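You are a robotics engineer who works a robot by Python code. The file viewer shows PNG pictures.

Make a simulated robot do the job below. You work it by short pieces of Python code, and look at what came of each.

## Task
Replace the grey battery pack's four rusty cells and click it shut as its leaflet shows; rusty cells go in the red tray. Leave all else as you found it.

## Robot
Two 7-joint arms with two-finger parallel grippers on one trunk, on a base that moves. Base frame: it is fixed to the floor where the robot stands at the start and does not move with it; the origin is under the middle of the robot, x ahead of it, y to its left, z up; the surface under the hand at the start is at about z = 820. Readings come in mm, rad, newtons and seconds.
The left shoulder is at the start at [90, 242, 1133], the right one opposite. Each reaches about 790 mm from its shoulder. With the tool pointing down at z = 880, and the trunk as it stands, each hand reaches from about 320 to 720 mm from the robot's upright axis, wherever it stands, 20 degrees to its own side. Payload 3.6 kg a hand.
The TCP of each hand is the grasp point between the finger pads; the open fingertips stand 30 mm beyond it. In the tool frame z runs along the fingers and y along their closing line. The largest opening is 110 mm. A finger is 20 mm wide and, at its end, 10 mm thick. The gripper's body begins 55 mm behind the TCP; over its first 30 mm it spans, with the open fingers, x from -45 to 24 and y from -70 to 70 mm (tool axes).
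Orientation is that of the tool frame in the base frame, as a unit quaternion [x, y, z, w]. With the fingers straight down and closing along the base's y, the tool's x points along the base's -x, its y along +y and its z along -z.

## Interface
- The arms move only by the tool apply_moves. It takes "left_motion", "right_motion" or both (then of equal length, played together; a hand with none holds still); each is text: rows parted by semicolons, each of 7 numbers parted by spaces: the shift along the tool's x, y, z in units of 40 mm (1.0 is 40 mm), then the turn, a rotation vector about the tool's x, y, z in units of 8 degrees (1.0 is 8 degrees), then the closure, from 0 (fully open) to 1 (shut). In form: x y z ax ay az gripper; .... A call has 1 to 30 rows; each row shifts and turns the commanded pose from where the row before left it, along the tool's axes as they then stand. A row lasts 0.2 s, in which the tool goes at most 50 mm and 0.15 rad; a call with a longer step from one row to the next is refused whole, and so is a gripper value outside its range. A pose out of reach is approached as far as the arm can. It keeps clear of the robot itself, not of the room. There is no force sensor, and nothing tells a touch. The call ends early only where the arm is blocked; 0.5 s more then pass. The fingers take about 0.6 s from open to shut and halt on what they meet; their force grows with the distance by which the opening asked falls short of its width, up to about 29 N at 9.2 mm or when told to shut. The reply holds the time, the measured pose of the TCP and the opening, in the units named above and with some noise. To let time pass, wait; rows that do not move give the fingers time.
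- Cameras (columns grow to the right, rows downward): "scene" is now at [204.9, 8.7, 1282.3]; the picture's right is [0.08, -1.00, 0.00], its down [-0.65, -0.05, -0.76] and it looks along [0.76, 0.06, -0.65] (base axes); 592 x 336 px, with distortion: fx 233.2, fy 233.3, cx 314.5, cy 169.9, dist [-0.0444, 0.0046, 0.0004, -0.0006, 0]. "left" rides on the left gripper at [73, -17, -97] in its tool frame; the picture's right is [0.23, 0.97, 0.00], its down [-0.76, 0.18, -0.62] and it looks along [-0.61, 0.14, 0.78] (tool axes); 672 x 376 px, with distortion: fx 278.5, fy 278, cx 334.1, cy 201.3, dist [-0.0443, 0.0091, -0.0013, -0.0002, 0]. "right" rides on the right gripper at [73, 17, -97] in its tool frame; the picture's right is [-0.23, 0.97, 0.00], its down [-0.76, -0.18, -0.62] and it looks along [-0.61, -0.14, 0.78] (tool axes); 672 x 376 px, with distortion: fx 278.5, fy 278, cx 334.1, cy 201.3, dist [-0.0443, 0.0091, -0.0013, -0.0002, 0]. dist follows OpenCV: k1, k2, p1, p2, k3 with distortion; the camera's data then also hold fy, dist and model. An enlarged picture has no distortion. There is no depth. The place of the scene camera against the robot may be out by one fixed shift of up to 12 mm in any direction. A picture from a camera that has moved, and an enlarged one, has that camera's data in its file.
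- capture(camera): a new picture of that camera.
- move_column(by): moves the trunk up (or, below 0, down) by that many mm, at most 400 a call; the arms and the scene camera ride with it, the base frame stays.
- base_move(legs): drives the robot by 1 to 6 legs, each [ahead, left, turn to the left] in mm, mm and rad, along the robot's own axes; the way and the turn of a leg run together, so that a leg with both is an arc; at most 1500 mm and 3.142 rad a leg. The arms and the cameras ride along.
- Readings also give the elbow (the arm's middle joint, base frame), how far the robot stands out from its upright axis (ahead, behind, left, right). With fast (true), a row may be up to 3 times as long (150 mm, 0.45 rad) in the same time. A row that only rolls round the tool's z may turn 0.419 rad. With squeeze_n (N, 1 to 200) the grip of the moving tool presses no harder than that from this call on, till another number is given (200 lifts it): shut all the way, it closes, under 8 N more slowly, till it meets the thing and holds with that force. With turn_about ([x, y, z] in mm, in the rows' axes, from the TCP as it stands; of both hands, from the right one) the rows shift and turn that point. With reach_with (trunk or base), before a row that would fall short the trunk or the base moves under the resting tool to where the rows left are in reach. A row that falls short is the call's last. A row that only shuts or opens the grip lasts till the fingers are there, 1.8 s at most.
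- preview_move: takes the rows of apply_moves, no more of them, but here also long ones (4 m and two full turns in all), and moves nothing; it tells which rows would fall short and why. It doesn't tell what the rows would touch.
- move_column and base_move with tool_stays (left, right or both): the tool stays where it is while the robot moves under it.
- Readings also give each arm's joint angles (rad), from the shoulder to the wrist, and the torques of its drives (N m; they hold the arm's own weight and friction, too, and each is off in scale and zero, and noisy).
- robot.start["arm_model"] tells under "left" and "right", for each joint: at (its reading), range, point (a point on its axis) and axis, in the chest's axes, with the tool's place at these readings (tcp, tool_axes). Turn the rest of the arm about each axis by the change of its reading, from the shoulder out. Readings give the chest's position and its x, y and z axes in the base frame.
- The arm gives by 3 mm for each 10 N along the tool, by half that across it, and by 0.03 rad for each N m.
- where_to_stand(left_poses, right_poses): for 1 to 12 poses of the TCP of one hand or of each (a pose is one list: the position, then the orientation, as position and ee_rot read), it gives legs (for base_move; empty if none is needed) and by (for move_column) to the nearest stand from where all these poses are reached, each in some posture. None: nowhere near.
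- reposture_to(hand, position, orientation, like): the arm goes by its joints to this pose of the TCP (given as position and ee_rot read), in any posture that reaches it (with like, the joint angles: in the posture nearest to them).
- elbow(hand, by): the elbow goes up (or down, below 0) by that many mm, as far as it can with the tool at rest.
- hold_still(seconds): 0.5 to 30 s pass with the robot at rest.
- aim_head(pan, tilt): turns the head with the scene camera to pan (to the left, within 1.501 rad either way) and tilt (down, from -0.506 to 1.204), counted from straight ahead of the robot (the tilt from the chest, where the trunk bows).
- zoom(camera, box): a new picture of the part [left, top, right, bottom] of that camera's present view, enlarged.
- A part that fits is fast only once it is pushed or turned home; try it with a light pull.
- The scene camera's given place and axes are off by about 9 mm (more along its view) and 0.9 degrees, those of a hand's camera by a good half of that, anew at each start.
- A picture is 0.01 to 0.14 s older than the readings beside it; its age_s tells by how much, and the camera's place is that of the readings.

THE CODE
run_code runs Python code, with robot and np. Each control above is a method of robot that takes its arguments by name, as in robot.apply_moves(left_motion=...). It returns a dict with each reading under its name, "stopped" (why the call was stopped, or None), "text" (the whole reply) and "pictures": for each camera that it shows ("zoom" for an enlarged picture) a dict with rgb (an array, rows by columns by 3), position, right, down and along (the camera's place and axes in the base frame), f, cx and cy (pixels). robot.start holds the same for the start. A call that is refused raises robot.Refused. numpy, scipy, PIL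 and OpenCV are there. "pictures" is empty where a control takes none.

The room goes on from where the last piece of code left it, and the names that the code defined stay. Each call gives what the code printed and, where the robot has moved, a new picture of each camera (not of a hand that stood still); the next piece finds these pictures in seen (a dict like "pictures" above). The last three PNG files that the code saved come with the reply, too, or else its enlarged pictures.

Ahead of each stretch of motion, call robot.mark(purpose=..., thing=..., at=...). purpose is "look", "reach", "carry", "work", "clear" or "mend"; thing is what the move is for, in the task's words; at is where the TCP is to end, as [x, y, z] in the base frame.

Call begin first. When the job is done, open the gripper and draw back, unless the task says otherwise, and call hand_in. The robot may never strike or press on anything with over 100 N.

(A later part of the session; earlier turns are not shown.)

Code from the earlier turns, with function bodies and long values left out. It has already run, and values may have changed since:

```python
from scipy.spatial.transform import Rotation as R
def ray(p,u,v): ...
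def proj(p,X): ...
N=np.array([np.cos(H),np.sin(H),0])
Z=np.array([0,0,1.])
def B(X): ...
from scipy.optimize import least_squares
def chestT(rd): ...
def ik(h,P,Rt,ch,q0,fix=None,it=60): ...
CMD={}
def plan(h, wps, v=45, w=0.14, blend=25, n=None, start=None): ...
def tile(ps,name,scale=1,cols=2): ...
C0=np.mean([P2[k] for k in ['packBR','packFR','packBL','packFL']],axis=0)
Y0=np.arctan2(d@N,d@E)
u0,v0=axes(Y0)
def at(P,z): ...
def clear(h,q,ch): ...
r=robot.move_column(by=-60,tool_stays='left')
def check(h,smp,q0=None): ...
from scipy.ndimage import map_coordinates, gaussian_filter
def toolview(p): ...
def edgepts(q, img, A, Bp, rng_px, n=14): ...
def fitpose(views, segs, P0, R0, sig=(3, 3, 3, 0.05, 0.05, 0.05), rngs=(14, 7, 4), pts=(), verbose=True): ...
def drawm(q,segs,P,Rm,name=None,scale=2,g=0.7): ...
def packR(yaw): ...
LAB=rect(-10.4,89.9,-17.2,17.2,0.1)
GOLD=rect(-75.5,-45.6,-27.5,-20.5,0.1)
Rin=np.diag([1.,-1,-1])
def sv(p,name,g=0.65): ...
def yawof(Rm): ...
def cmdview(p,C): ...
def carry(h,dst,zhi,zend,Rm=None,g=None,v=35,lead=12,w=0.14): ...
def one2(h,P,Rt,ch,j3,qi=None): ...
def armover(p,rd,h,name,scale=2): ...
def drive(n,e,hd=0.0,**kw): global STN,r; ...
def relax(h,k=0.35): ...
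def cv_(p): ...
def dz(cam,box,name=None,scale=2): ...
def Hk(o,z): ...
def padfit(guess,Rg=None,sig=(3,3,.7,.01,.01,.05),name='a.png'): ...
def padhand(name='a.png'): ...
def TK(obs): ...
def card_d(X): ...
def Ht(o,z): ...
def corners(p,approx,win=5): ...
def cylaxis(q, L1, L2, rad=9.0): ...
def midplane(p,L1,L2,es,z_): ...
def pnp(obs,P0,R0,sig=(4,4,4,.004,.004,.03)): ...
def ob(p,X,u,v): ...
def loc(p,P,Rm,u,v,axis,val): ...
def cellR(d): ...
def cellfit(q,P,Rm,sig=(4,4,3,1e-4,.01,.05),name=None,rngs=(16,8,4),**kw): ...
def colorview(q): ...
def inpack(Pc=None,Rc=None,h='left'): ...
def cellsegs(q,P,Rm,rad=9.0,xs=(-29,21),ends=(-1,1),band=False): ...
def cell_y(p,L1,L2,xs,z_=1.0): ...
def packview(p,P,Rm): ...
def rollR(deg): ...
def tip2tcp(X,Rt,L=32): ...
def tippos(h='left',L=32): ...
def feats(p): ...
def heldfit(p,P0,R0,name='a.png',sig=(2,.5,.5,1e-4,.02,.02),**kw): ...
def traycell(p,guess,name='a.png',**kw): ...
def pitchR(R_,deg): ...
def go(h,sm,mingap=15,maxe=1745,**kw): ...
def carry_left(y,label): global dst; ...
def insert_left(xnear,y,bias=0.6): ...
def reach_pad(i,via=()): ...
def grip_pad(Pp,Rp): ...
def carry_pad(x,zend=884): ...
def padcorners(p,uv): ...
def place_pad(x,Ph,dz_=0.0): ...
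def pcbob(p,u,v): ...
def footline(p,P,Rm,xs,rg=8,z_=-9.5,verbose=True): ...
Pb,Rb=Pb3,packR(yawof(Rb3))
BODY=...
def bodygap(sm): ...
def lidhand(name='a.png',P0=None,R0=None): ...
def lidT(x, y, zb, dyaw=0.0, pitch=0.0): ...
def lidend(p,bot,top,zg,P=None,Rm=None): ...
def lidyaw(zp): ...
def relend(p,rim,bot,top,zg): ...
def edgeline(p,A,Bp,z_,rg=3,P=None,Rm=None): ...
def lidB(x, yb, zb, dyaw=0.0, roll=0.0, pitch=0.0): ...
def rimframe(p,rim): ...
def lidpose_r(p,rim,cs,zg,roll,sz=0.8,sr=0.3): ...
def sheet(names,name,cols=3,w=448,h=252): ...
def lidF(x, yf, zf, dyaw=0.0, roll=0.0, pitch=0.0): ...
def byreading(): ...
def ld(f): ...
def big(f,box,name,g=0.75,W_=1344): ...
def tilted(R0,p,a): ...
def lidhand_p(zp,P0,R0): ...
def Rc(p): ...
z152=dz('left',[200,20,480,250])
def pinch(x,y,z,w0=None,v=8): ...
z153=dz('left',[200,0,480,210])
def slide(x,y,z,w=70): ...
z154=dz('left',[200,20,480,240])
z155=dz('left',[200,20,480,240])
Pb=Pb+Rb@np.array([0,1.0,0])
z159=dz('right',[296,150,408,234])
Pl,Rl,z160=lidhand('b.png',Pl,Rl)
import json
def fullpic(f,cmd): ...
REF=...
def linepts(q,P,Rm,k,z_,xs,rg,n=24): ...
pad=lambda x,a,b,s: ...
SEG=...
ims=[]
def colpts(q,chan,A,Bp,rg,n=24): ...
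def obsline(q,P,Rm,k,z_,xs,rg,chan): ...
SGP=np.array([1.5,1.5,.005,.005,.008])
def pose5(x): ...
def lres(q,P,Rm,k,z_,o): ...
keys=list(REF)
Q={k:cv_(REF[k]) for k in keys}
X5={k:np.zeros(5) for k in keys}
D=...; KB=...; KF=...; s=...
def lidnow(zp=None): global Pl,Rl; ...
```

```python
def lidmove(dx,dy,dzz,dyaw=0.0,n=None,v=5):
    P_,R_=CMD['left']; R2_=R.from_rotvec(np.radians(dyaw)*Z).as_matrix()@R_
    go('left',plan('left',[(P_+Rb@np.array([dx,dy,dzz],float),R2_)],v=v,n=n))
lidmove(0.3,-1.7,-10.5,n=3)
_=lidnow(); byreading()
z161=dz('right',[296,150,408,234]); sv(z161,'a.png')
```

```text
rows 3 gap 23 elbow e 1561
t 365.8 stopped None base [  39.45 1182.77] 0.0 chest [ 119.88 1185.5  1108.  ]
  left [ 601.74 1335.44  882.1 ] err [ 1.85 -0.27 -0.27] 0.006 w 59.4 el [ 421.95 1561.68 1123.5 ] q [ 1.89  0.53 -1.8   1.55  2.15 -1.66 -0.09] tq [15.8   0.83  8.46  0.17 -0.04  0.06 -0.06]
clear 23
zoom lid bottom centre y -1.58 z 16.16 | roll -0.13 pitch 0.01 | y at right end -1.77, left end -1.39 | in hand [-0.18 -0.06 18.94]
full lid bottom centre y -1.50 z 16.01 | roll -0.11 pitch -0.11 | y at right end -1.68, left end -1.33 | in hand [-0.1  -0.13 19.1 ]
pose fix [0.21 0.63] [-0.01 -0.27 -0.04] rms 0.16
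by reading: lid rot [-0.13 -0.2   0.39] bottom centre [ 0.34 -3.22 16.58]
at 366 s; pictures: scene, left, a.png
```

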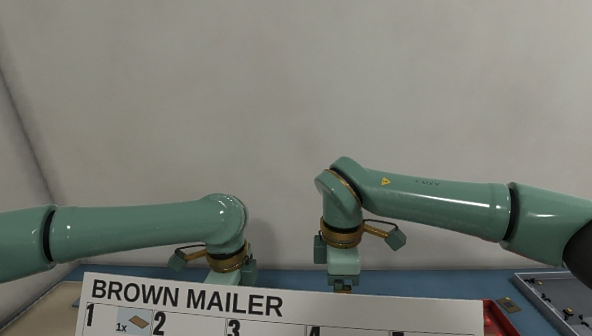

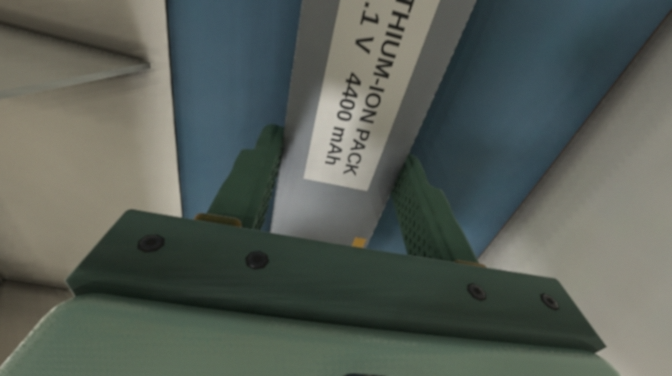

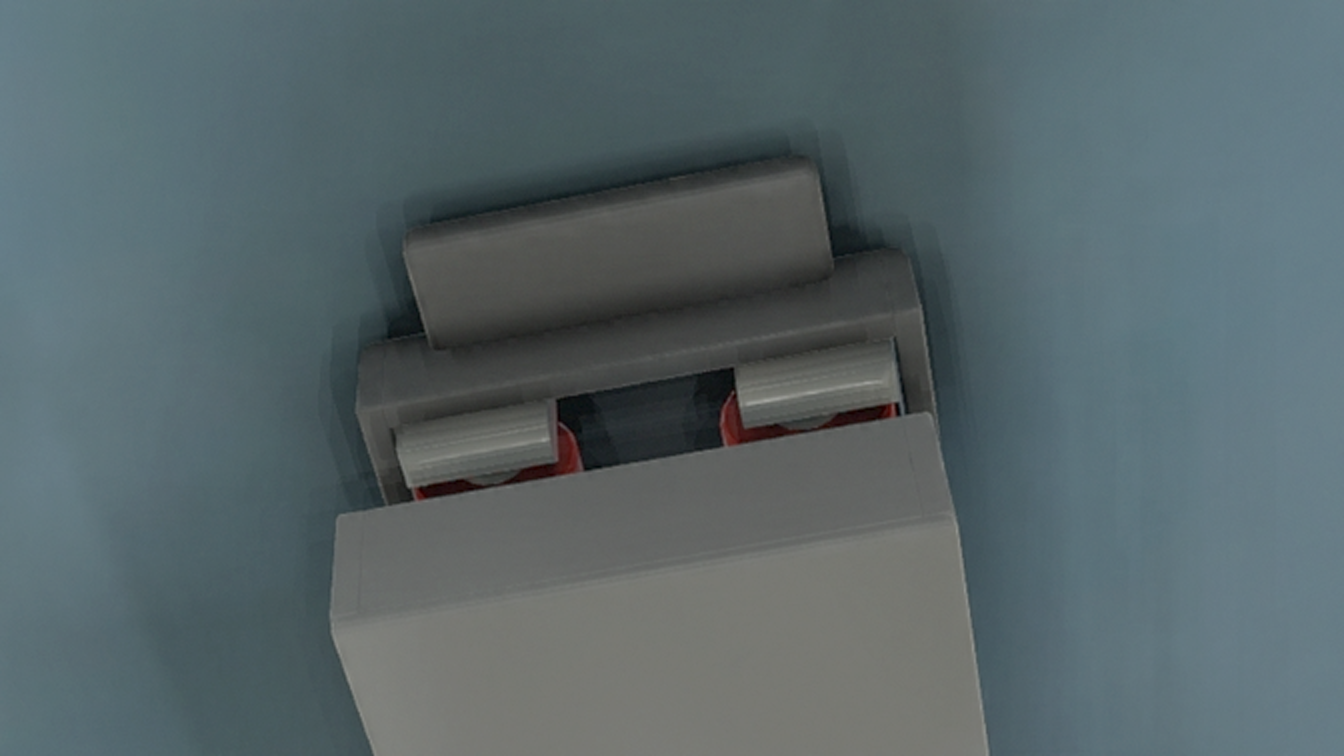

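```python
lidpose_r(z161,[(357,410),(920,308)],[(336,516),(932,411),(331,627),(957,520)],16.3,-.1)
lidmove(0,1.4,-1.0,dyaw=0.0,n=2)
_=lidnow(); byreading()
z162=dz('right',[296,150,408,234]); sv(z162,'a.png')
```

```text
right end: dx -0.02 y -1.21 z 17.40 yaw 0.05 roll -0.20 res [ 1.1  0.3 -0.5  0.6 -0.2 -0.6 -0.4 -0.5]
rows 2 gap 22 elbow e 1561
t 366.5 stopped None base [  39.45 1182.77] 0.0 chest [ 119.79 1185.55 1108.  ]
  left [ 599.36 1336.26  882.5 ] err [0.87 0.51 1.13] 0.007 w 59.4 el [ 420.75 1561.03 1123.1 ] q [ 1.89  0.54 -1.8   1.56  2.15 -1.66 -0.09] tq [16.17  0.38  8.12 -0.19  0.1  -0.03 -0.16]
clear 22
zoom lid bottom centre y -0.06 z 15.30 | roll -0.15 pitch -0.01 | y at right end -0.29, left end 0.18 | in hand [-0.21 -0.05 18.97]
full lid bottom centre y 0.03 z 15.16 | roll -0.13 pitch -0.12 | y at right end -0.17, left end 0.23 | in hand [-0.11 -0.13 19.11]
pose fix [0.07 0.46] [-0.01 -0.26 -0.07] rms 0.17
by reading: lid rot [-0.24 -0.18  0.39] bottom centre [ 1.08 -0.88 16.98]
at 367 s; pictures: scene, a.png
```

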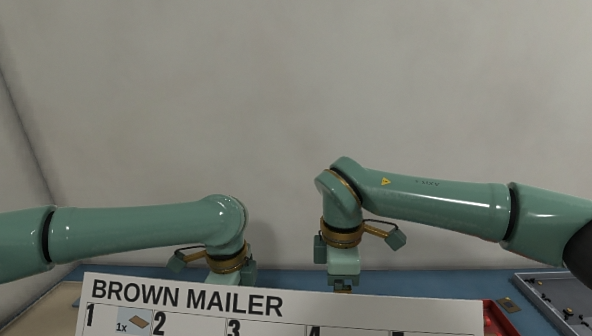

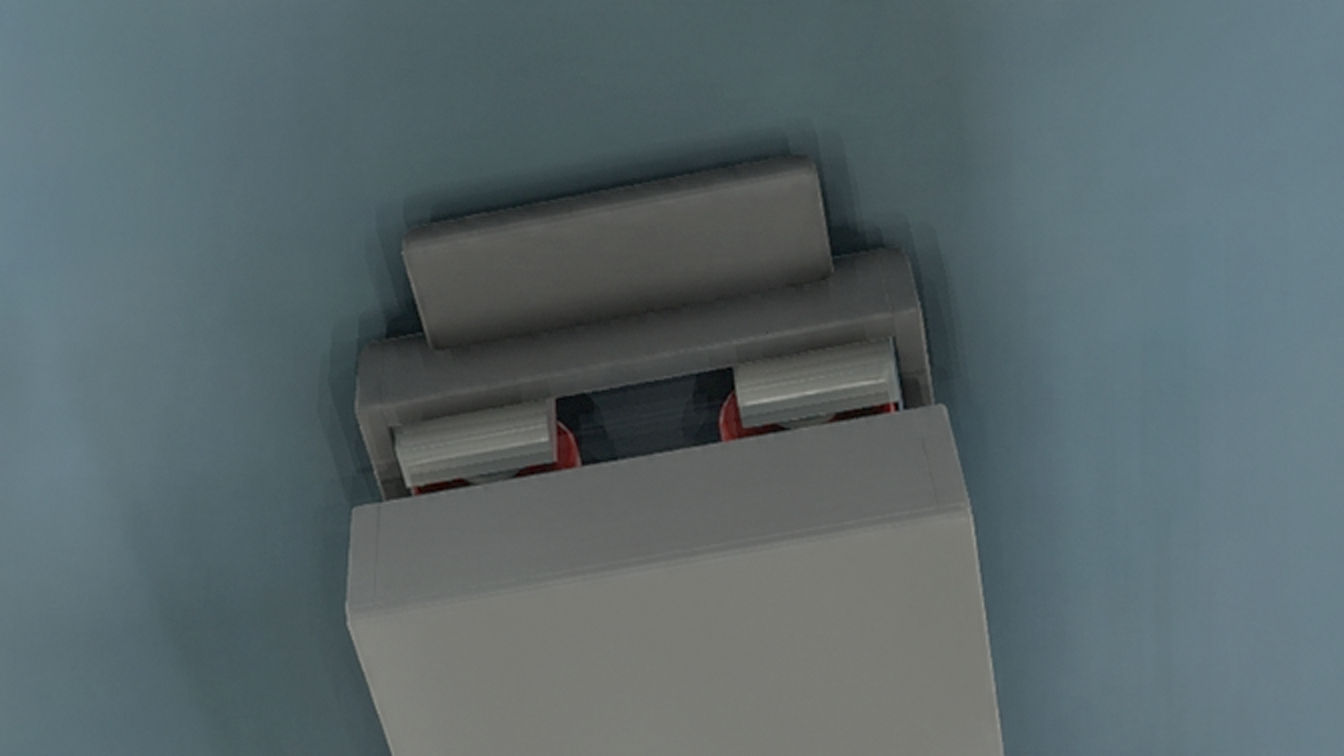

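```python
lidpose_r(z162,[(356,410),(918,308)],[(351,508),(945,403),(346,619),(971,511)],15.8,-.15)
lidmove(0,0,-3.0,n=2)
_=lidnow(); byreading()
z163=dz('right',[296,150,408,234]); sv(z163,'a.png')
```

```text
right end: dx -0.01 y 0.38 z 16.56 yaw -0.01 roll -0.21 res [ 0.7  0.5 -0.2  0.5 -0.2 -0.7 -0.3 -0.4]
rows 2 gap 22 elbow e 1561
t 367.4 stopped None base [  39.45 1182.77] 0.0 chest [ 119.74 1185.46 1108.  ]
  left [ 599.98 1336.85  877.9 ] err [ 1.49  1.1  -0.47] 0.006 w 59.4 el [ 423.51 1561.7  1118.  ] q [ 1.88  0.53 -1.8   1.55  2.14 -1.65 -0.09] tq [15.53  0.29  8.36  0.01 -0.05  0.08 -0.13]
clear 22
zoom lid bottom centre y -0.34 z 11.57 | roll -0.18 pitch -0.04 | y at right end -0.54, left end -0.13 | in hand [-0.22 -0.05 18.99]
full lid bottom centre y -0.26 z 11.40 | roll -0.16 pitch -0.15 | y at right end -0.46, left end -0.07 | in hand [-0.14 -0.12 19.16]
pose fix [0.34 1.18] [-0.02 -0.25 -0.05] rms 0.13
by reading: lid rot [-0.13 -0.2   0.39] bottom centre [ 1.7  -1.42 12.38]
at 367 s; pictures: scene, left, a.png
```

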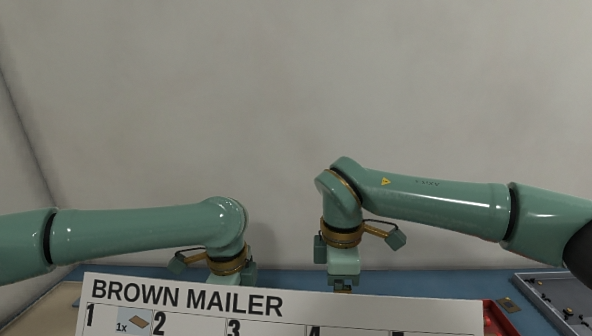

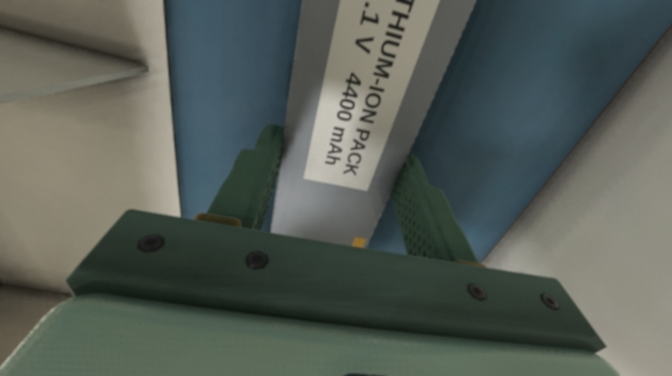

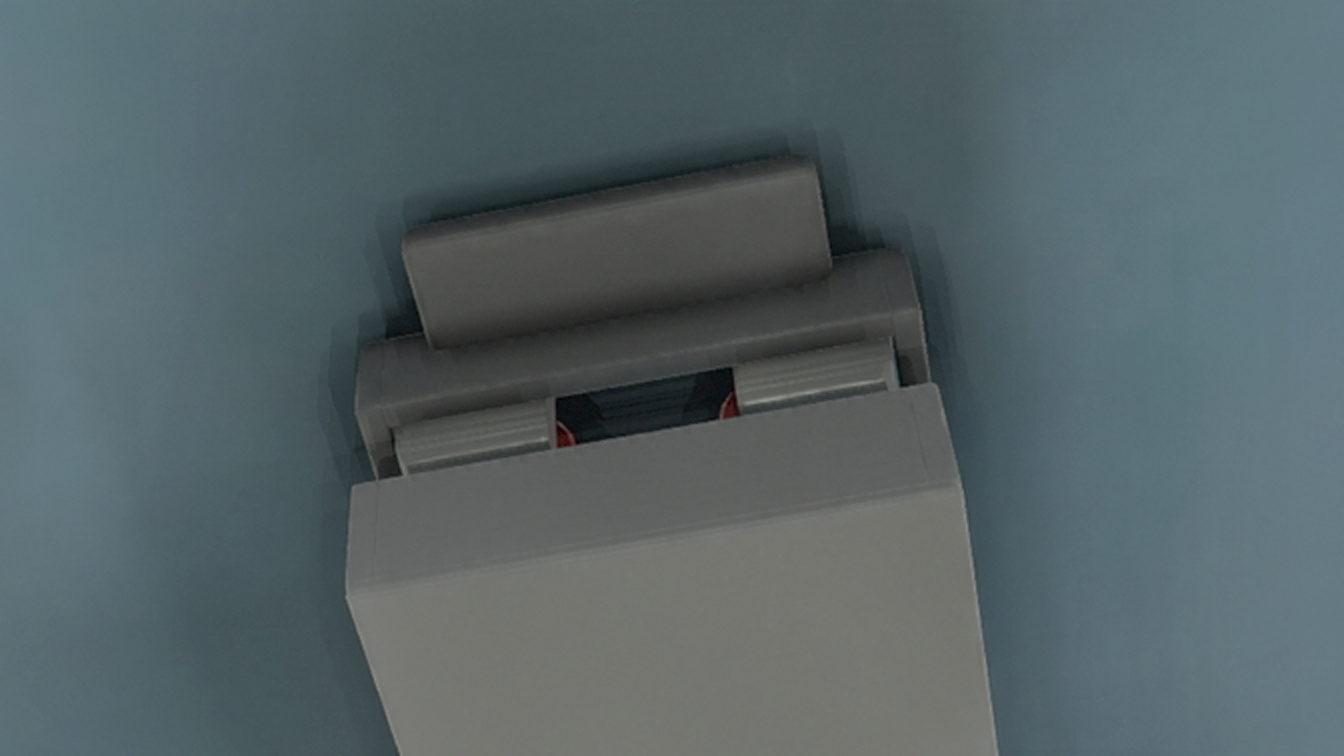

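```python
lidmove(0,0.2,-3.5,n=2)
_=lidnow(); byreading()
z164=dz('right',[296,150,408,234]); sv(z164,'a.png')
```

```text
rows 2 gap 21 elbow e 1560
t 368.2 stopped None base [  39.45 1182.77] 0.0 chest [ 119.74 1185.46 1108.  ]
  left [ 599.55 1335.28  874.5 ] err [ 1.26 -0.48 -0.37] 0.006 w 59.4 el [ 422.09 1561.28 1119.4 ] q [ 1.88  0.53 -1.8   1.55  2.13 -1.65 -0.09] tq [16.04  0.5   8.41  0.03  0.02  0.01 -0.14]
clear 21
zoom lid bottom centre y 0.27 z 7.80 | roll -0.16 pitch -0.03 | y at right end 0.08, left end 0.46 | in hand [-0.21 -0.06 18.98]
full lid bottom centre y 0.34 z 7.64 | roll -0.14 pitch -0.16 | y at right end 0.16, left end 0.53 | in hand [-0.12 -0.12 19.14]
pose fix [-0.07  1.46] [-0.05 -0.23 -0.05] rms 0.16
by reading: lid rot [-0.13 -0.2   0.39] bottom centre [ 0.12 -1.03  8.98]
at 368 s; pictures: scene, left, a.png
```

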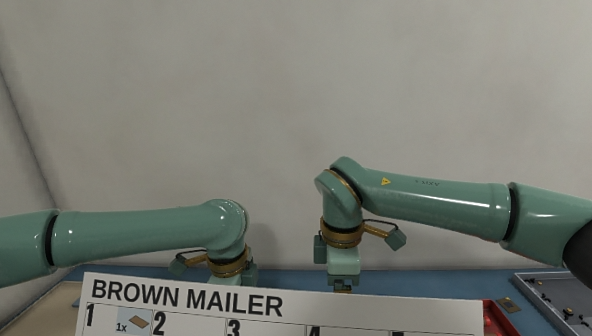

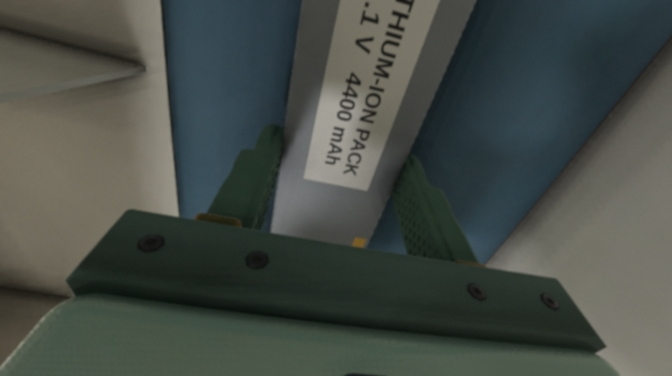

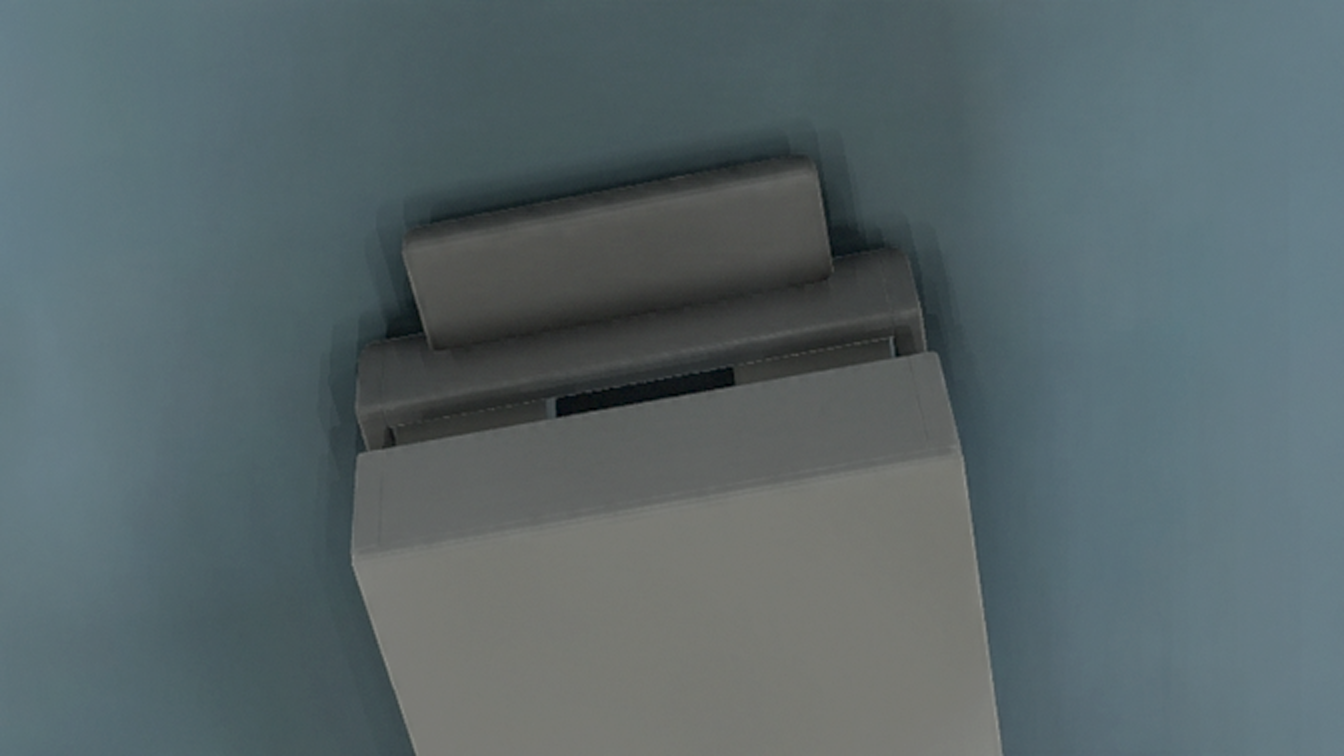

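```python
x=lidpose_r(z164,[(356,410),(918,308)],[(357,455),(936,350),(351,561),(962,455)],8.3,-.15)
lidmove(float(np.clip(-x[0],-1,1)),-0.4,-6.0,n=3)
_=lidnow(); byreading()
z165=dz('right',[296,150,408,234]); sv(z165,'a.png')
```

```text
right end: dx -0.65 y 0.72 z 8.89 yaw -0.03 roll -0.18 res [ 0.3  0.7  0.2  1.1 -0.  -0.7 -0.4 -1. ]
rows 3 gap 21 elbow e 1560
t 369.1 stopped None base [  39.45 1182.77] 0.0 chest [ 119.7  1185.37 1108.  ]
  left [ 598.34 1335.31  869.1 ] err [-0.36 -1.09  0.23] 0.007 w 59.4 el [ 422.91 1560.21 1115.4 ] q [ 1.86  0.53 -1.8   1.55  2.12 -1.64 -0.09] tq [15.01 -0.01  7.41  0.36  0.07 -0.16 -0.05]
clear 21
zoom lid bottom centre y 0.18 z 2.61 | roll -0.19 pitch -0.04 | y at right end -0.08, left end 0.45 | in hand [-0.23 -0.05 19.  ]
full lid bottom centre y 0.26 z 2.44 | roll -0.17 pitch -0.16 | y at right end 0.03, left end 0.49 | in hand [-0.15 -0.12 19.17]
pose fix [-0.39  0.63] [-0.05 -0.26 -0.08] rms 0.17
by reading: lid rot [-0.24 -0.18  0.39] bottom centre [0.1  0.11 3.58]
at 369 s; pictures: scene, left, a.png
```

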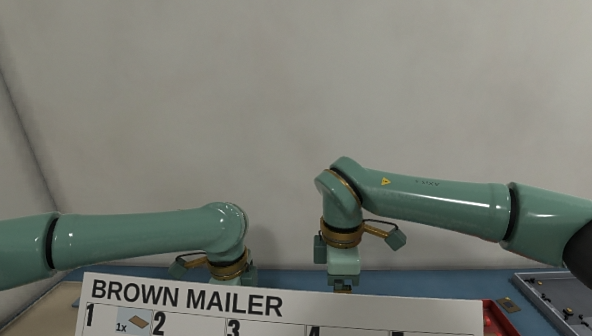

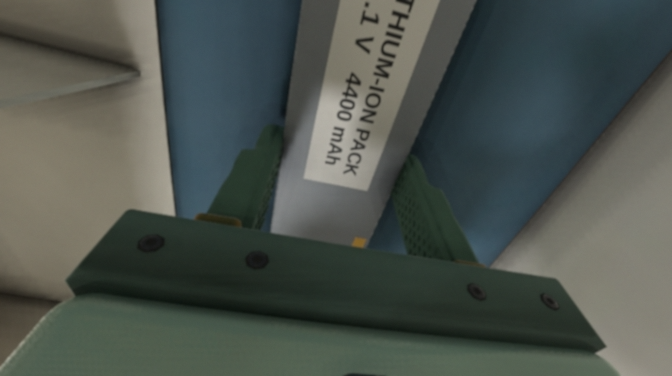

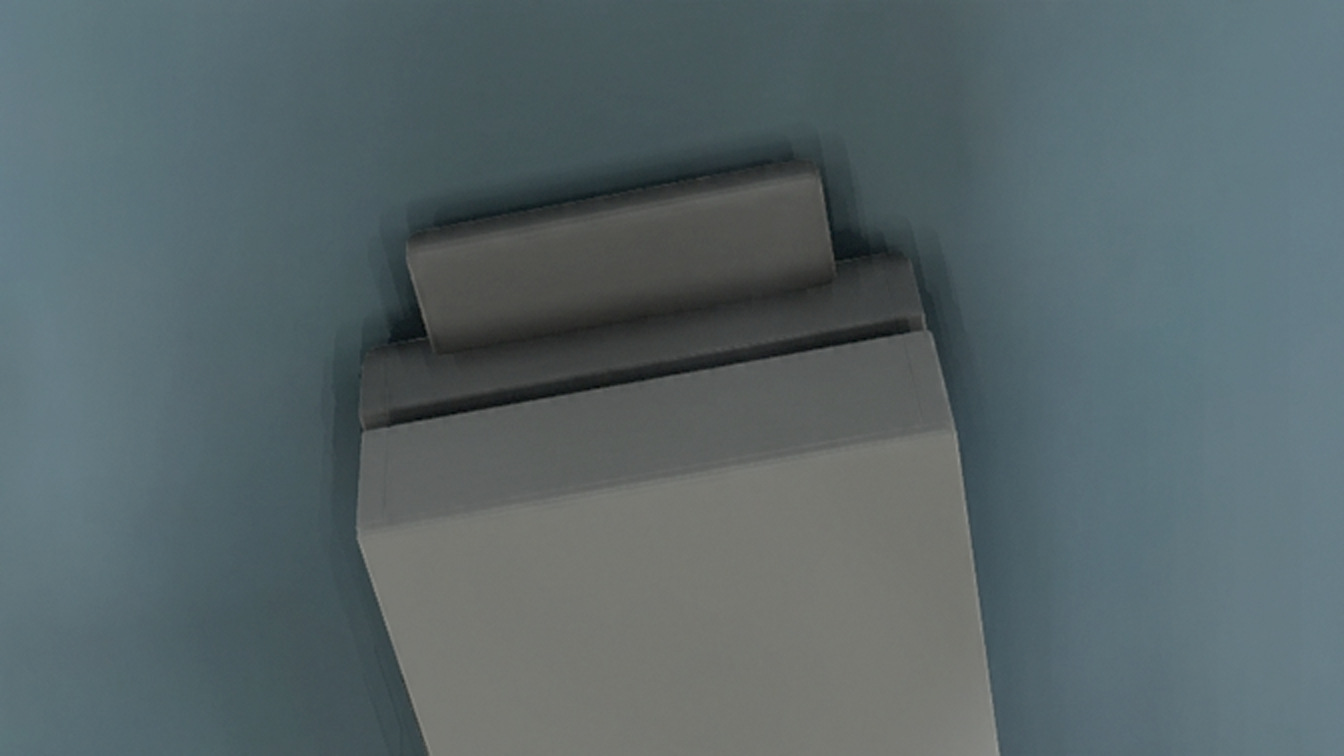

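```python
robot.mark(purpose='work',thing='lid, pressed home until it clicks',at=list(map(float,CMD['left'][0]-3*Z)))
lidmove(0,0,-7.0,n=4)
_=lidnow(); byreading()
z166=dz('right',[296,150,408,234]); sv(z166,'a.png')
```

```text
rows 4 gap 21 elbow e 1560
t 370.1 stopped None base [  39.45 1182.77] 0.0 chest [ 119.47 1186.26 1108.4 ]
  left [ 597.39 1336.32  868.1 ] err [-1.32 -0.07  6.23] 0.01 w 59.4 el [ 420.47 1561.61 1116.7 ] q [ 1.86  0.53 -1.8   1.55  2.12 -1.64 -0.1 ] tq [ 8.5  -0.85  3.9   0.6   0.27  0.23 -0.18]
clear 21
zoom lid bottom centre y 0.53 z 1.77 | roll -0.27 pitch -0.27 | y at right end 0.28, left end 0.78 | in hand [-0.23 -0.04 19.01]
full lid bottom centre y 0.61 z 1.60 | roll -0.25 pitch -0.36 | y at right end 0.41, left end 0.81 | in hand [-0.16 -0.12 19.18]
pose fix [-0.74 -5.54] [ 0.03 -0.04 -0.07] rms 0.15
by reading: lid rot [ 0.05 -0.47  0.5 ] bottom centre [1.27 1.26 2.58]
at 370 s; pictures: scene, a.png
```

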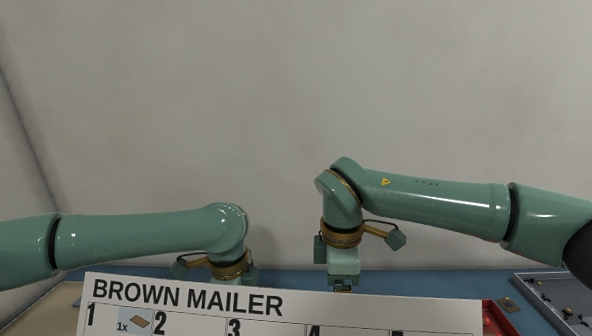

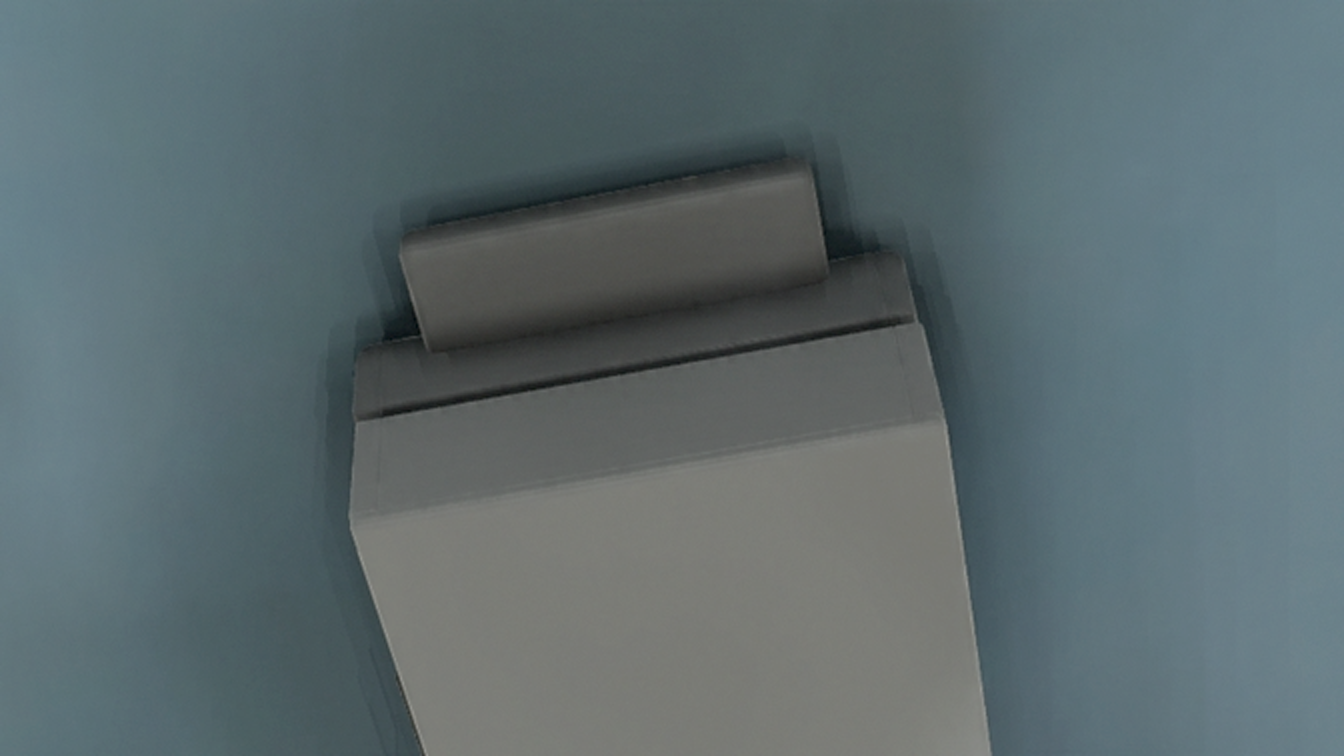

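```python
lidmove(0,0,-4.0,n=3)
_=lidnow(); byreading()
z167=dz('right',[296,150,408,234]); sv(z167,'a.png')
```

```text
rows 3 gap 21 elbow e 1560
t 371.1 stopped None base [  39.45 1182.77] 0.0 chest [ 118.93 1186.3  1108.4 ]
  left [ 599.45 1336.44  868.7 ] err [ 0.74  0.05 10.83] 0.01 w 59.4 el [ 422.74 1559.18 1112.  ] q [ 1.86  0.53 -1.8   1.54  2.12 -1.64 -0.1 ] tq [ 7.01 -0.68  2.59  0.78 -0.31  0.83 -0.18]
clear 21
zoom lid bottom centre y 4.04 z -6.81 | roll -0.22 pitch -1.73 | y at right end 5.33, left end 2.75 | in hand [-0.24 -0.06 19.01]
full lid bottom centre y 4.12 z -6.99 | roll -0.19 pitch -1.87 | y at right end 5.43, left end 2.80 | in hand [-0.17 -0.13 19.19]
pose fix [-4.26 -0.92] [-0.06  1.4   0.7 ] rms 1.09
by reading: lid rot [ 0.18 -0.39  0.5 ] bottom centre [ 1.39 -0.71  3.18]
at 371 s; pictures: scene, a.png
```

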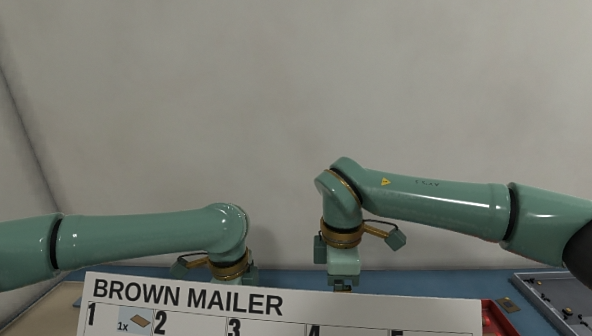

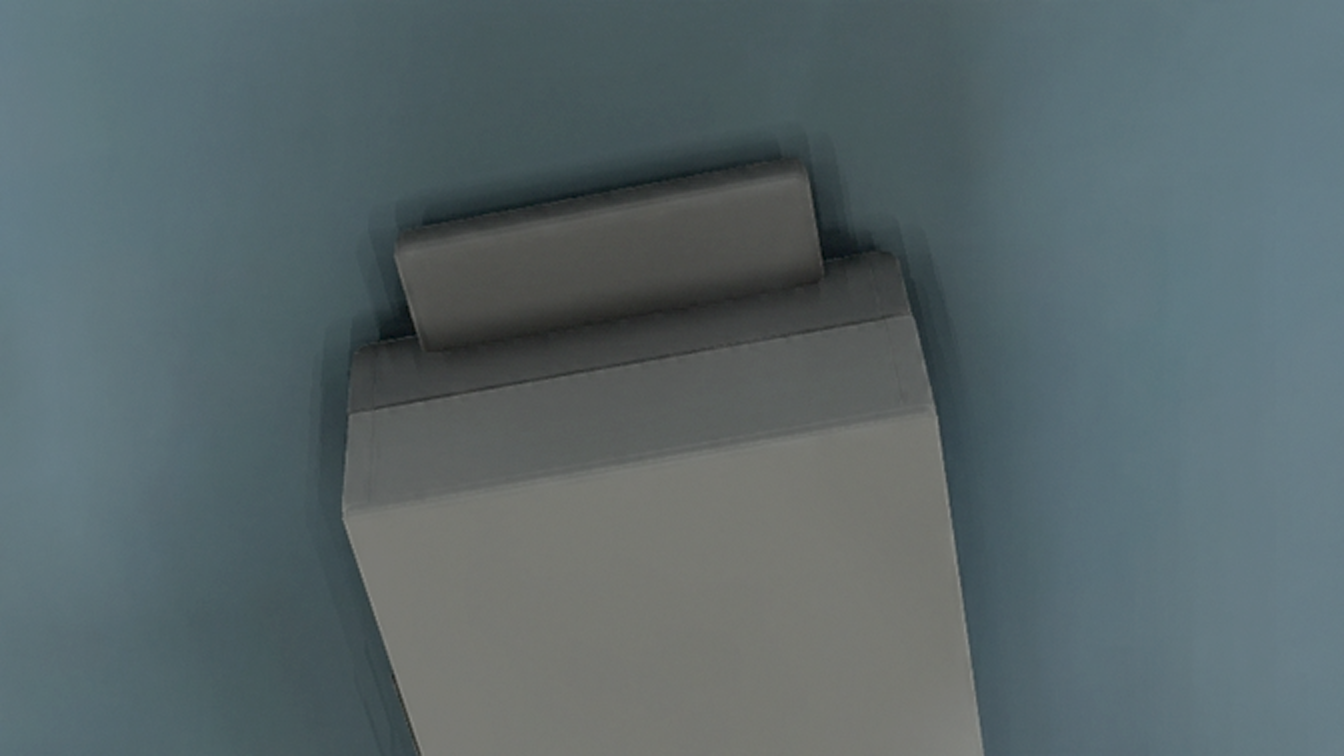

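```python
def lidnow2(z0):
    p=robot.capture(camera='left')['pictures']['left']; c=(CMD['left'][0]+z0*Z,CMD['left'][1]); p['cam']='left'; p['tool']=c; p['cmd']=c; q=cv_(p); x=np.zeros(5)
    for rg in (8,4,2.5):
        P_,R_=pose5(x); of=obsline(q,P_,R_,KF,-9.5,(-45,68),rg,'lum'); ob_=obsline(q,P_,R_,KB,-10.6,(-40,95),rg,'blue')
        def res(y):
            P_,R_=pose5(y*SGP); return np.r_[y,lres(q,P_,R_,KF,-9.5,of)/.4,lres(q,P_,R_,KB,-10.6,ob_)/.5]
        s=least_squares(res,x/SGP,loss='soft_l1'); x=s.x*SGP
    P_,R_=pose5(x); Pt,Rt=c; a,b=Pl,Rl
    Rw=R_.T@Rt@b; cc=R_.T@(Pt+Rt@(a+b@[0,0,-16])-P_); rv=np.degrees(R.from_matrix(Rw).as_rotvec())
    print('y %.2f z %.2f roll %.2f pitch %.2f'%(cc[1],cc[2],rv[0],rv[1]),'z right end %.2f left end %.2f'%((cc+Rw@[-114,0,0])[2],(cc+Rw@[114,0,0])[2]),'rms',np.std(s.fun[5:]).round(2),'in hand rot',np.degrees(R.from_matrix(Rin.T@Rl).as_rotvec()))
lidnow2(9.0)
lidpose_r(z167,[(349,412),(911,314)],[(349,412),(911,314),(342,515),(936,413)],0,0)
print(B(C0) if np.ndim(C0) else C0,Y0,u0)
```

```text
y 0.24 z 0.78 roll -0.22 pitch -0.29 z right end 0.20 left end 1.35 rms 0.14 in hand rot [-0.12 -0.49  0.31]
right end: dx -0.13 y 0.07 z 0.54 yaw 0.34 roll -0.06 res [ 0.1  1.2  0.6  0.8  0.1 -1.2 -0.7 -0.8]
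[ 653.46 1351.67  848.45] 0.22278949086101596 [0.97 0.23 0.  ]
at 371 s; pictures: none, as the robot has not moved
```

```python
lidmove(0,0,-3.0,n=2)
Pl,Rl,_=lidhand('b.png',Pl,Rl)
lidnow2(12.0); byreading()
z168=dz('right',[296,150,408,234]); sv(z168,'a.png')
```

```text
rows 2 gap 21 elbow e 1559
t 371.6 stopped None base [  39.45 1182.77] 0.0 chest [ 117.41 1186.14 1108.7 ]
  left [ 599.45 1336.44  868.7 ] err [ 0.74  0.05 13.83] 0.01 w 59.4 el [ 422.74 1559.18 1112.  ] q [ 1.85  0.53 -1.8   1.54  2.12 -1.64 -0.1 ] tq [ 4.26 -0.48  0.63 -0.46 -0.88  0.57 -0.21]
clear 20
fit n 98 med 0.17 dx [-0.02 -0.   -0.01] deg [-0.   -0.02  0.01]
lid in hand [-0.26 -0.05 19.02] [-0.12 -0.51  0.32]
y 0.21 z 0.74 roll -0.23 pitch -0.28 z right end 0.18 left end 1.30 rms 0.14 in hand rot [-0.12 -0.51  0.32]
by reading: lid rot [ 0.18 -0.39  0.5 ] bottom centre [ 1.39 -0.71  3.18]
at 372 s; pictures: scene, b.png, a.png
```

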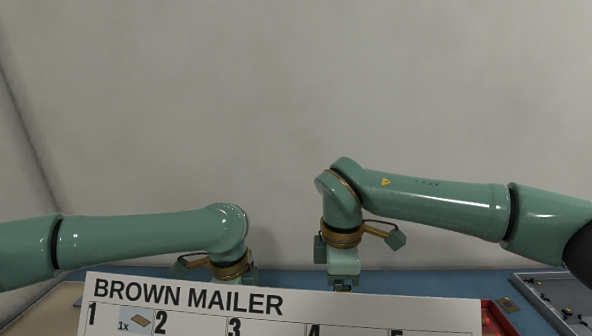

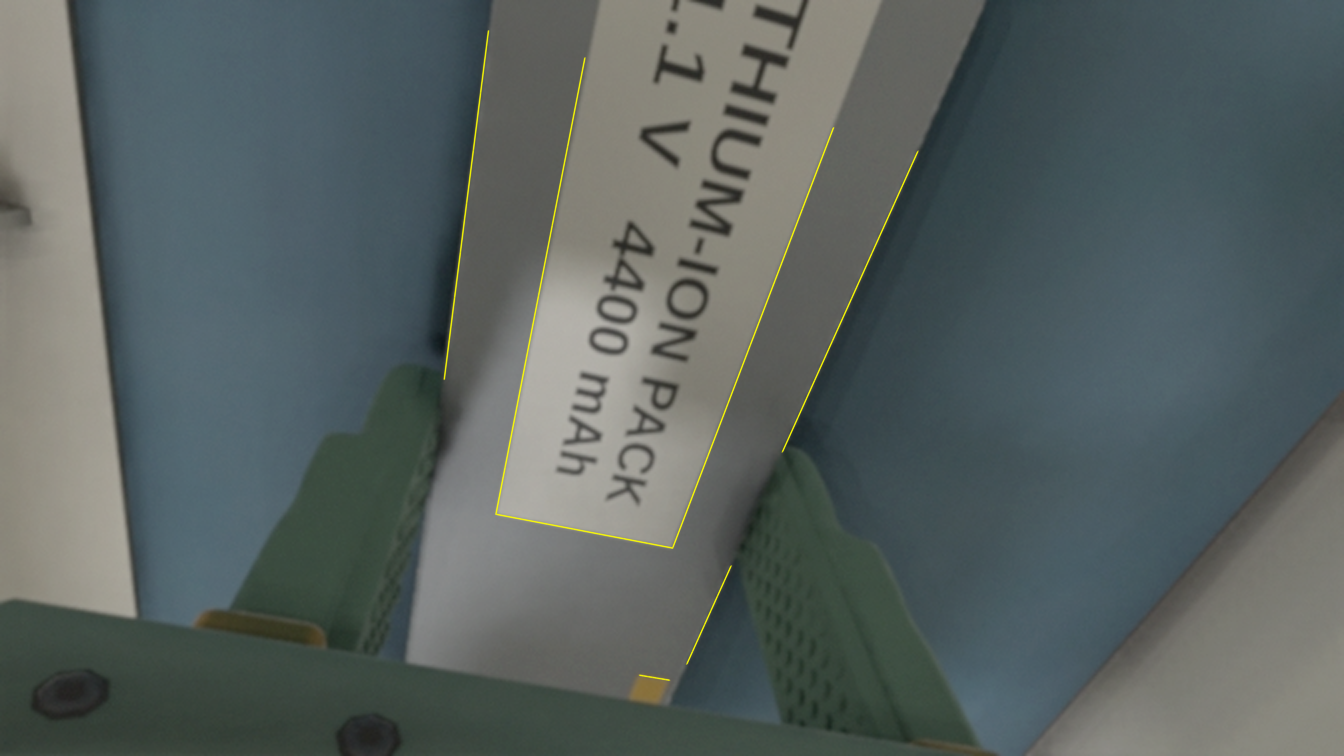

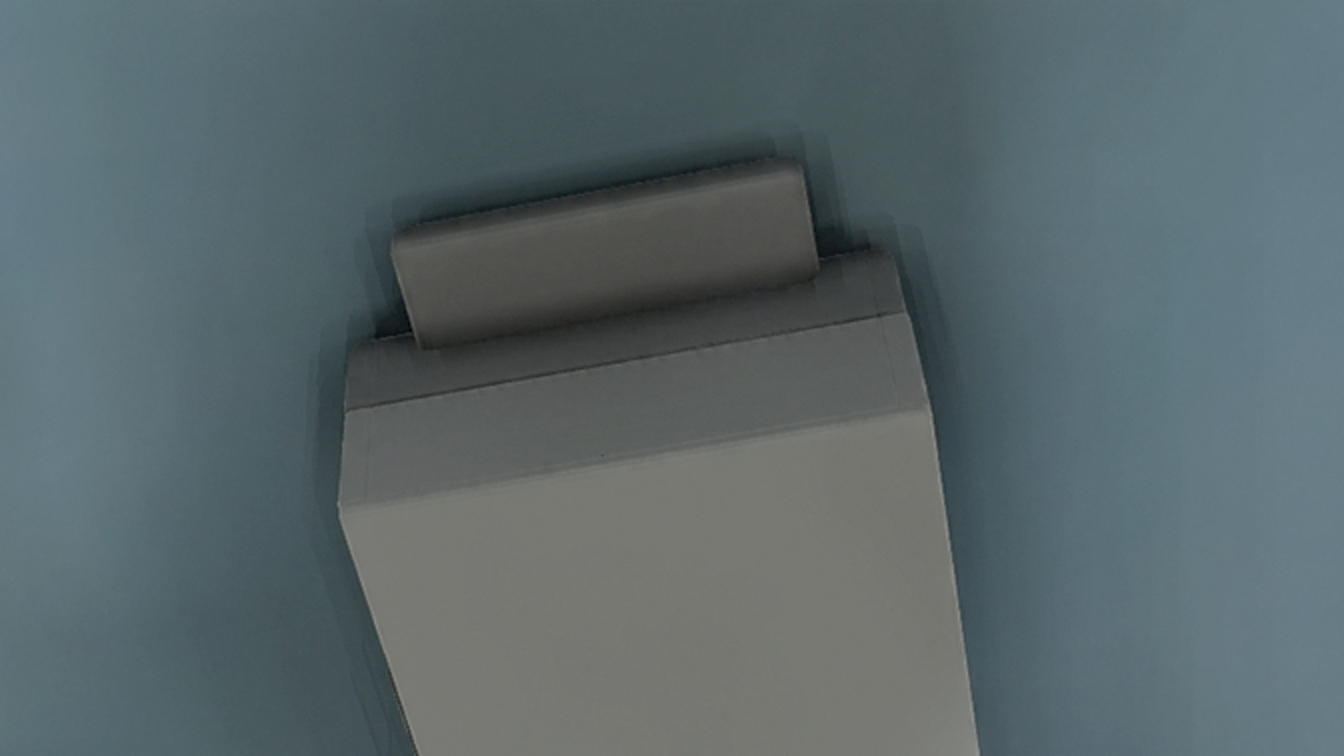

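```python
P_,R_=CMD['left']; print(B(P_))
robot.mark(purpose='work',thing='lid, checked with a light pull',at=list(map(float,at(P_,876))))
go('left',[(at(P_,z),R_,1.0) for z in (860,865,868,871,874,876)])
Pl,Rl,_=lidhand('b.png',Pl,Rl); lidnow2(-0.5)
z169=dz('right',[296,150,408,234]); sv(z169,'a.png')
```

```text
[ 598.71 1336.4   854.87]
rows 6 gap 20 elbow e 1560
t 373.2 stopped None base [  39.45 1182.77] 0.0 chest [ 120.51 1184.97 1108.4 ]
  left [ 599.88 1337.34  874.6 ] err [ 1.18  0.95 -1.4 ] 0.006 w 59.4 el [ 422.91 1563.66 1116.3 ] q [ 1.87  0.54 -1.8   1.55  2.13 -1.65 -0.09] tq [17.59 -0.28  9.68 -0.18  0.03 -0.02 -0.13]
clear 22
fit n 98 med 0.14 dx [0.02 0.   0.03] deg [ 0.    0.03 -0.02]
lid in hand [-0.24 -0.05 19.  ] [-0.12 -0.48  0.3 ]
y -0.44 z 7.48 roll -0.22 pitch -0.10 z right end 7.28 left end 7.67 rms 0.12 in hand rot [-0.12 -0.48  0.3 ]
at 373 s; pictures: scene, left, b.png, a.png
```

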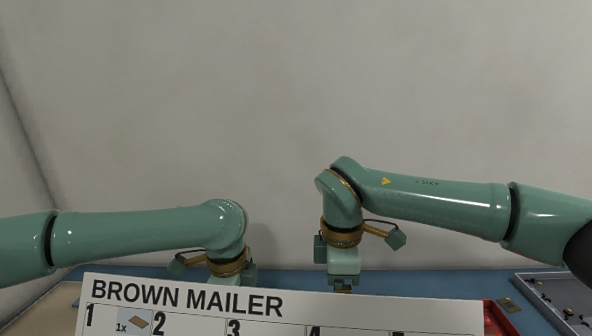

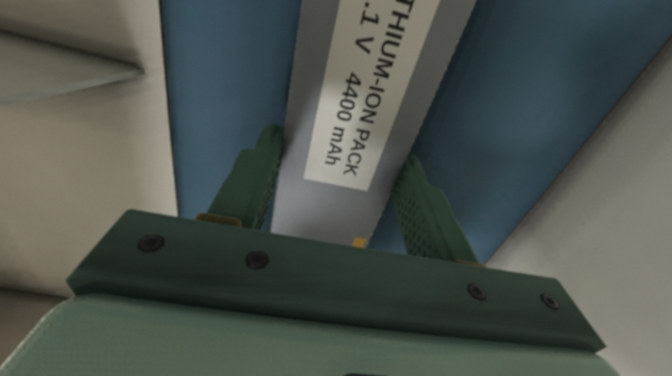

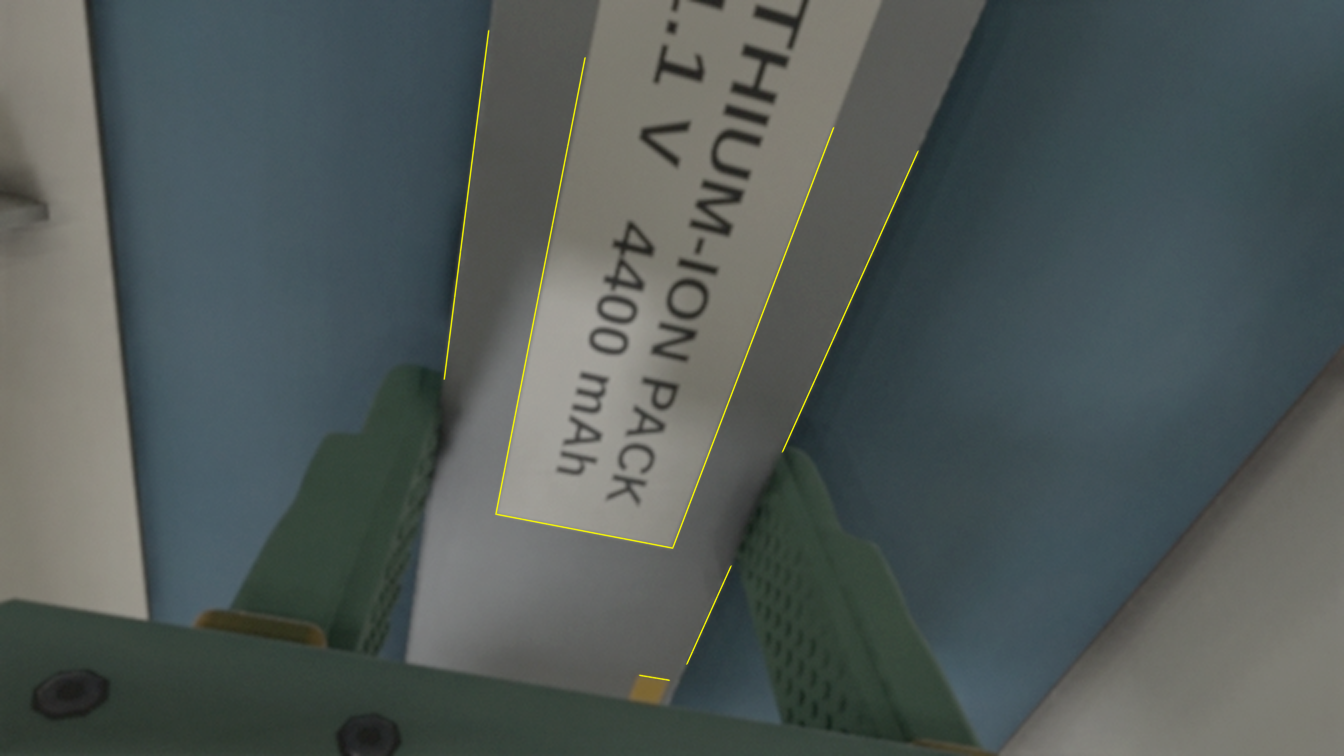

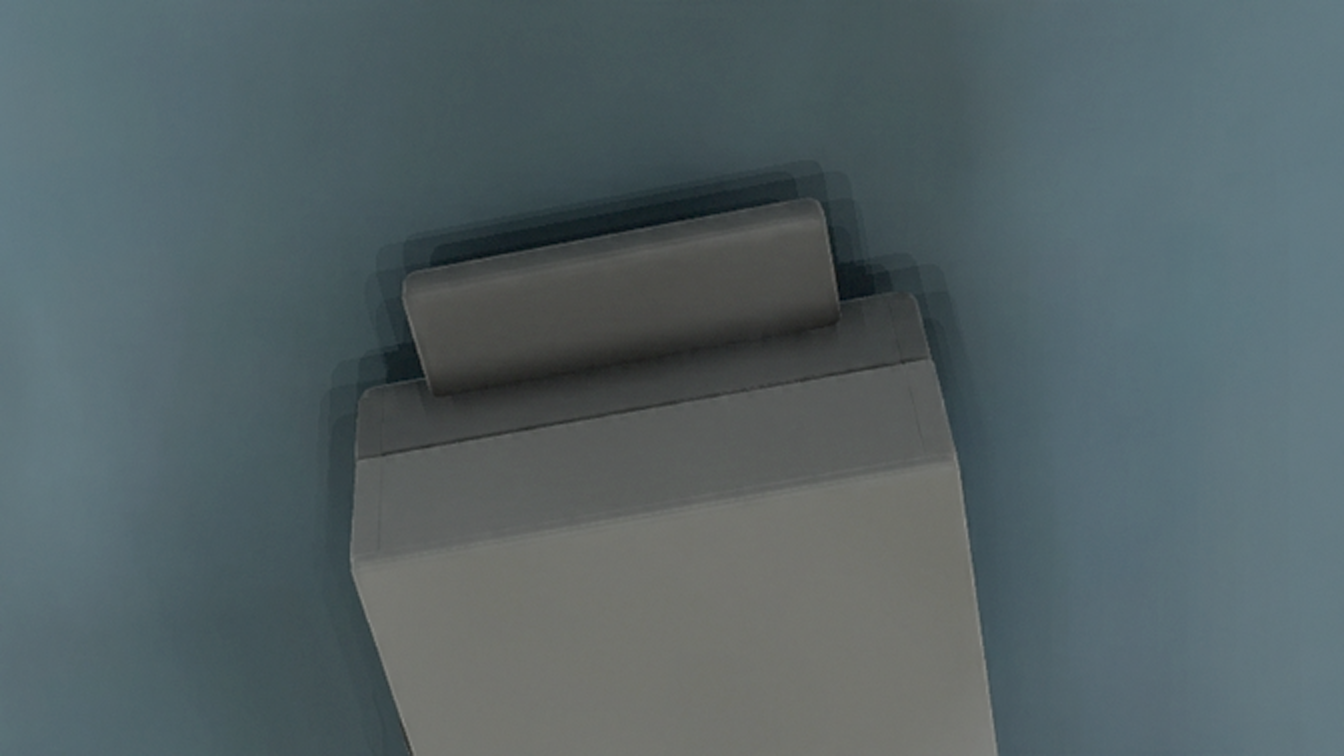

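```python
P_,R_=CMD['left']; Rw=packR(Y0); Rt=Rw@Rl.T
dst=at(C0,866.8)-at(Rt@Pl,0)
print(B(dst),np.round(B(Rt[:,0]),3))
sm=plan('left',[(at(P_,882)+8*N,),(at(dst,882)-5*N,Rt),(at(dst,873),Rt)],v=16,w=.08,blend=8)+plan('left',[(dst,Rt)],v=3.5,start=(at(dst,873),Rt))
check('left',sm); bodygap(sm)
print('hand n max',max(B(P+b@Rm.T)[0] for P,Rm,_ in sm for b in BODY))
q=np.array(r['left_joint angles']); ch=chestT(r)
for j3 in (-1.8,-2.0,-2.2,-2.35):
    q[2]=j3; q,ok=ik('left',dst,Rt,ch,q,fix=2); print(j3,ok,clear('left',q,ch))
```

```text
[ 653.64 1352.03  866.8 ] [ 0.23  0.97 -0.01]
left rows 8 min card gap 24 at row 0 max elbow e 1559 end elbow [ 433.57 1536.11 1095.29] end q [ 1.8   0.45 -1.73  1.25  2.14 -1.7  -0.49] min lim 0.69
hand gap to card 98 row 0
hand n max 727.6708795533655
-1.8 True (np.float64(34.28373071719747), array([ 434.2 , 1534.49, 1105.5 ]))
-2.0 True (np.float64(35.59742287272066), array([ 435.53, 1526.1 , 1132.36]))
-2.2 True (np.float64(40.47294737620243), array([ 435.96, 1512.3 , 1158.39]))
-2.35 True (np.float64(46.342905283028145), array([ 435.64, 1498.01, 1176.73]))
at 373 s; pictures: none, as the robot has not moved
```

```python
robot.mark(purpose='carry',thing='closed battery pack, back to where it lay',at=list(map(float,dst)))
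go('left',sm)
z170=dz('right',[230,130,400,260]); sv(z170,'a.png')
```

```text
rows 8 gap 24 elbow e 1559
t 375.1 stopped None base [  39.45 1182.77] 0.0 chest [ 120.07 1184.74 1108.9 ]
  left [ 653.05 1352.16  867.1 ] err [-0.58  0.13  0.3 ] 0.01 w 59.4 el [ 430.53 1537.41 1103.6 ] q [ 1.81  0.45 -1.74  1.25  2.15 -1.7  -0.47] tq [18.24  0.42  8.55 -0.21  0.02  0.08 -0.15]
clear 33
at 375 s; pictures: scene, left, a.png
```

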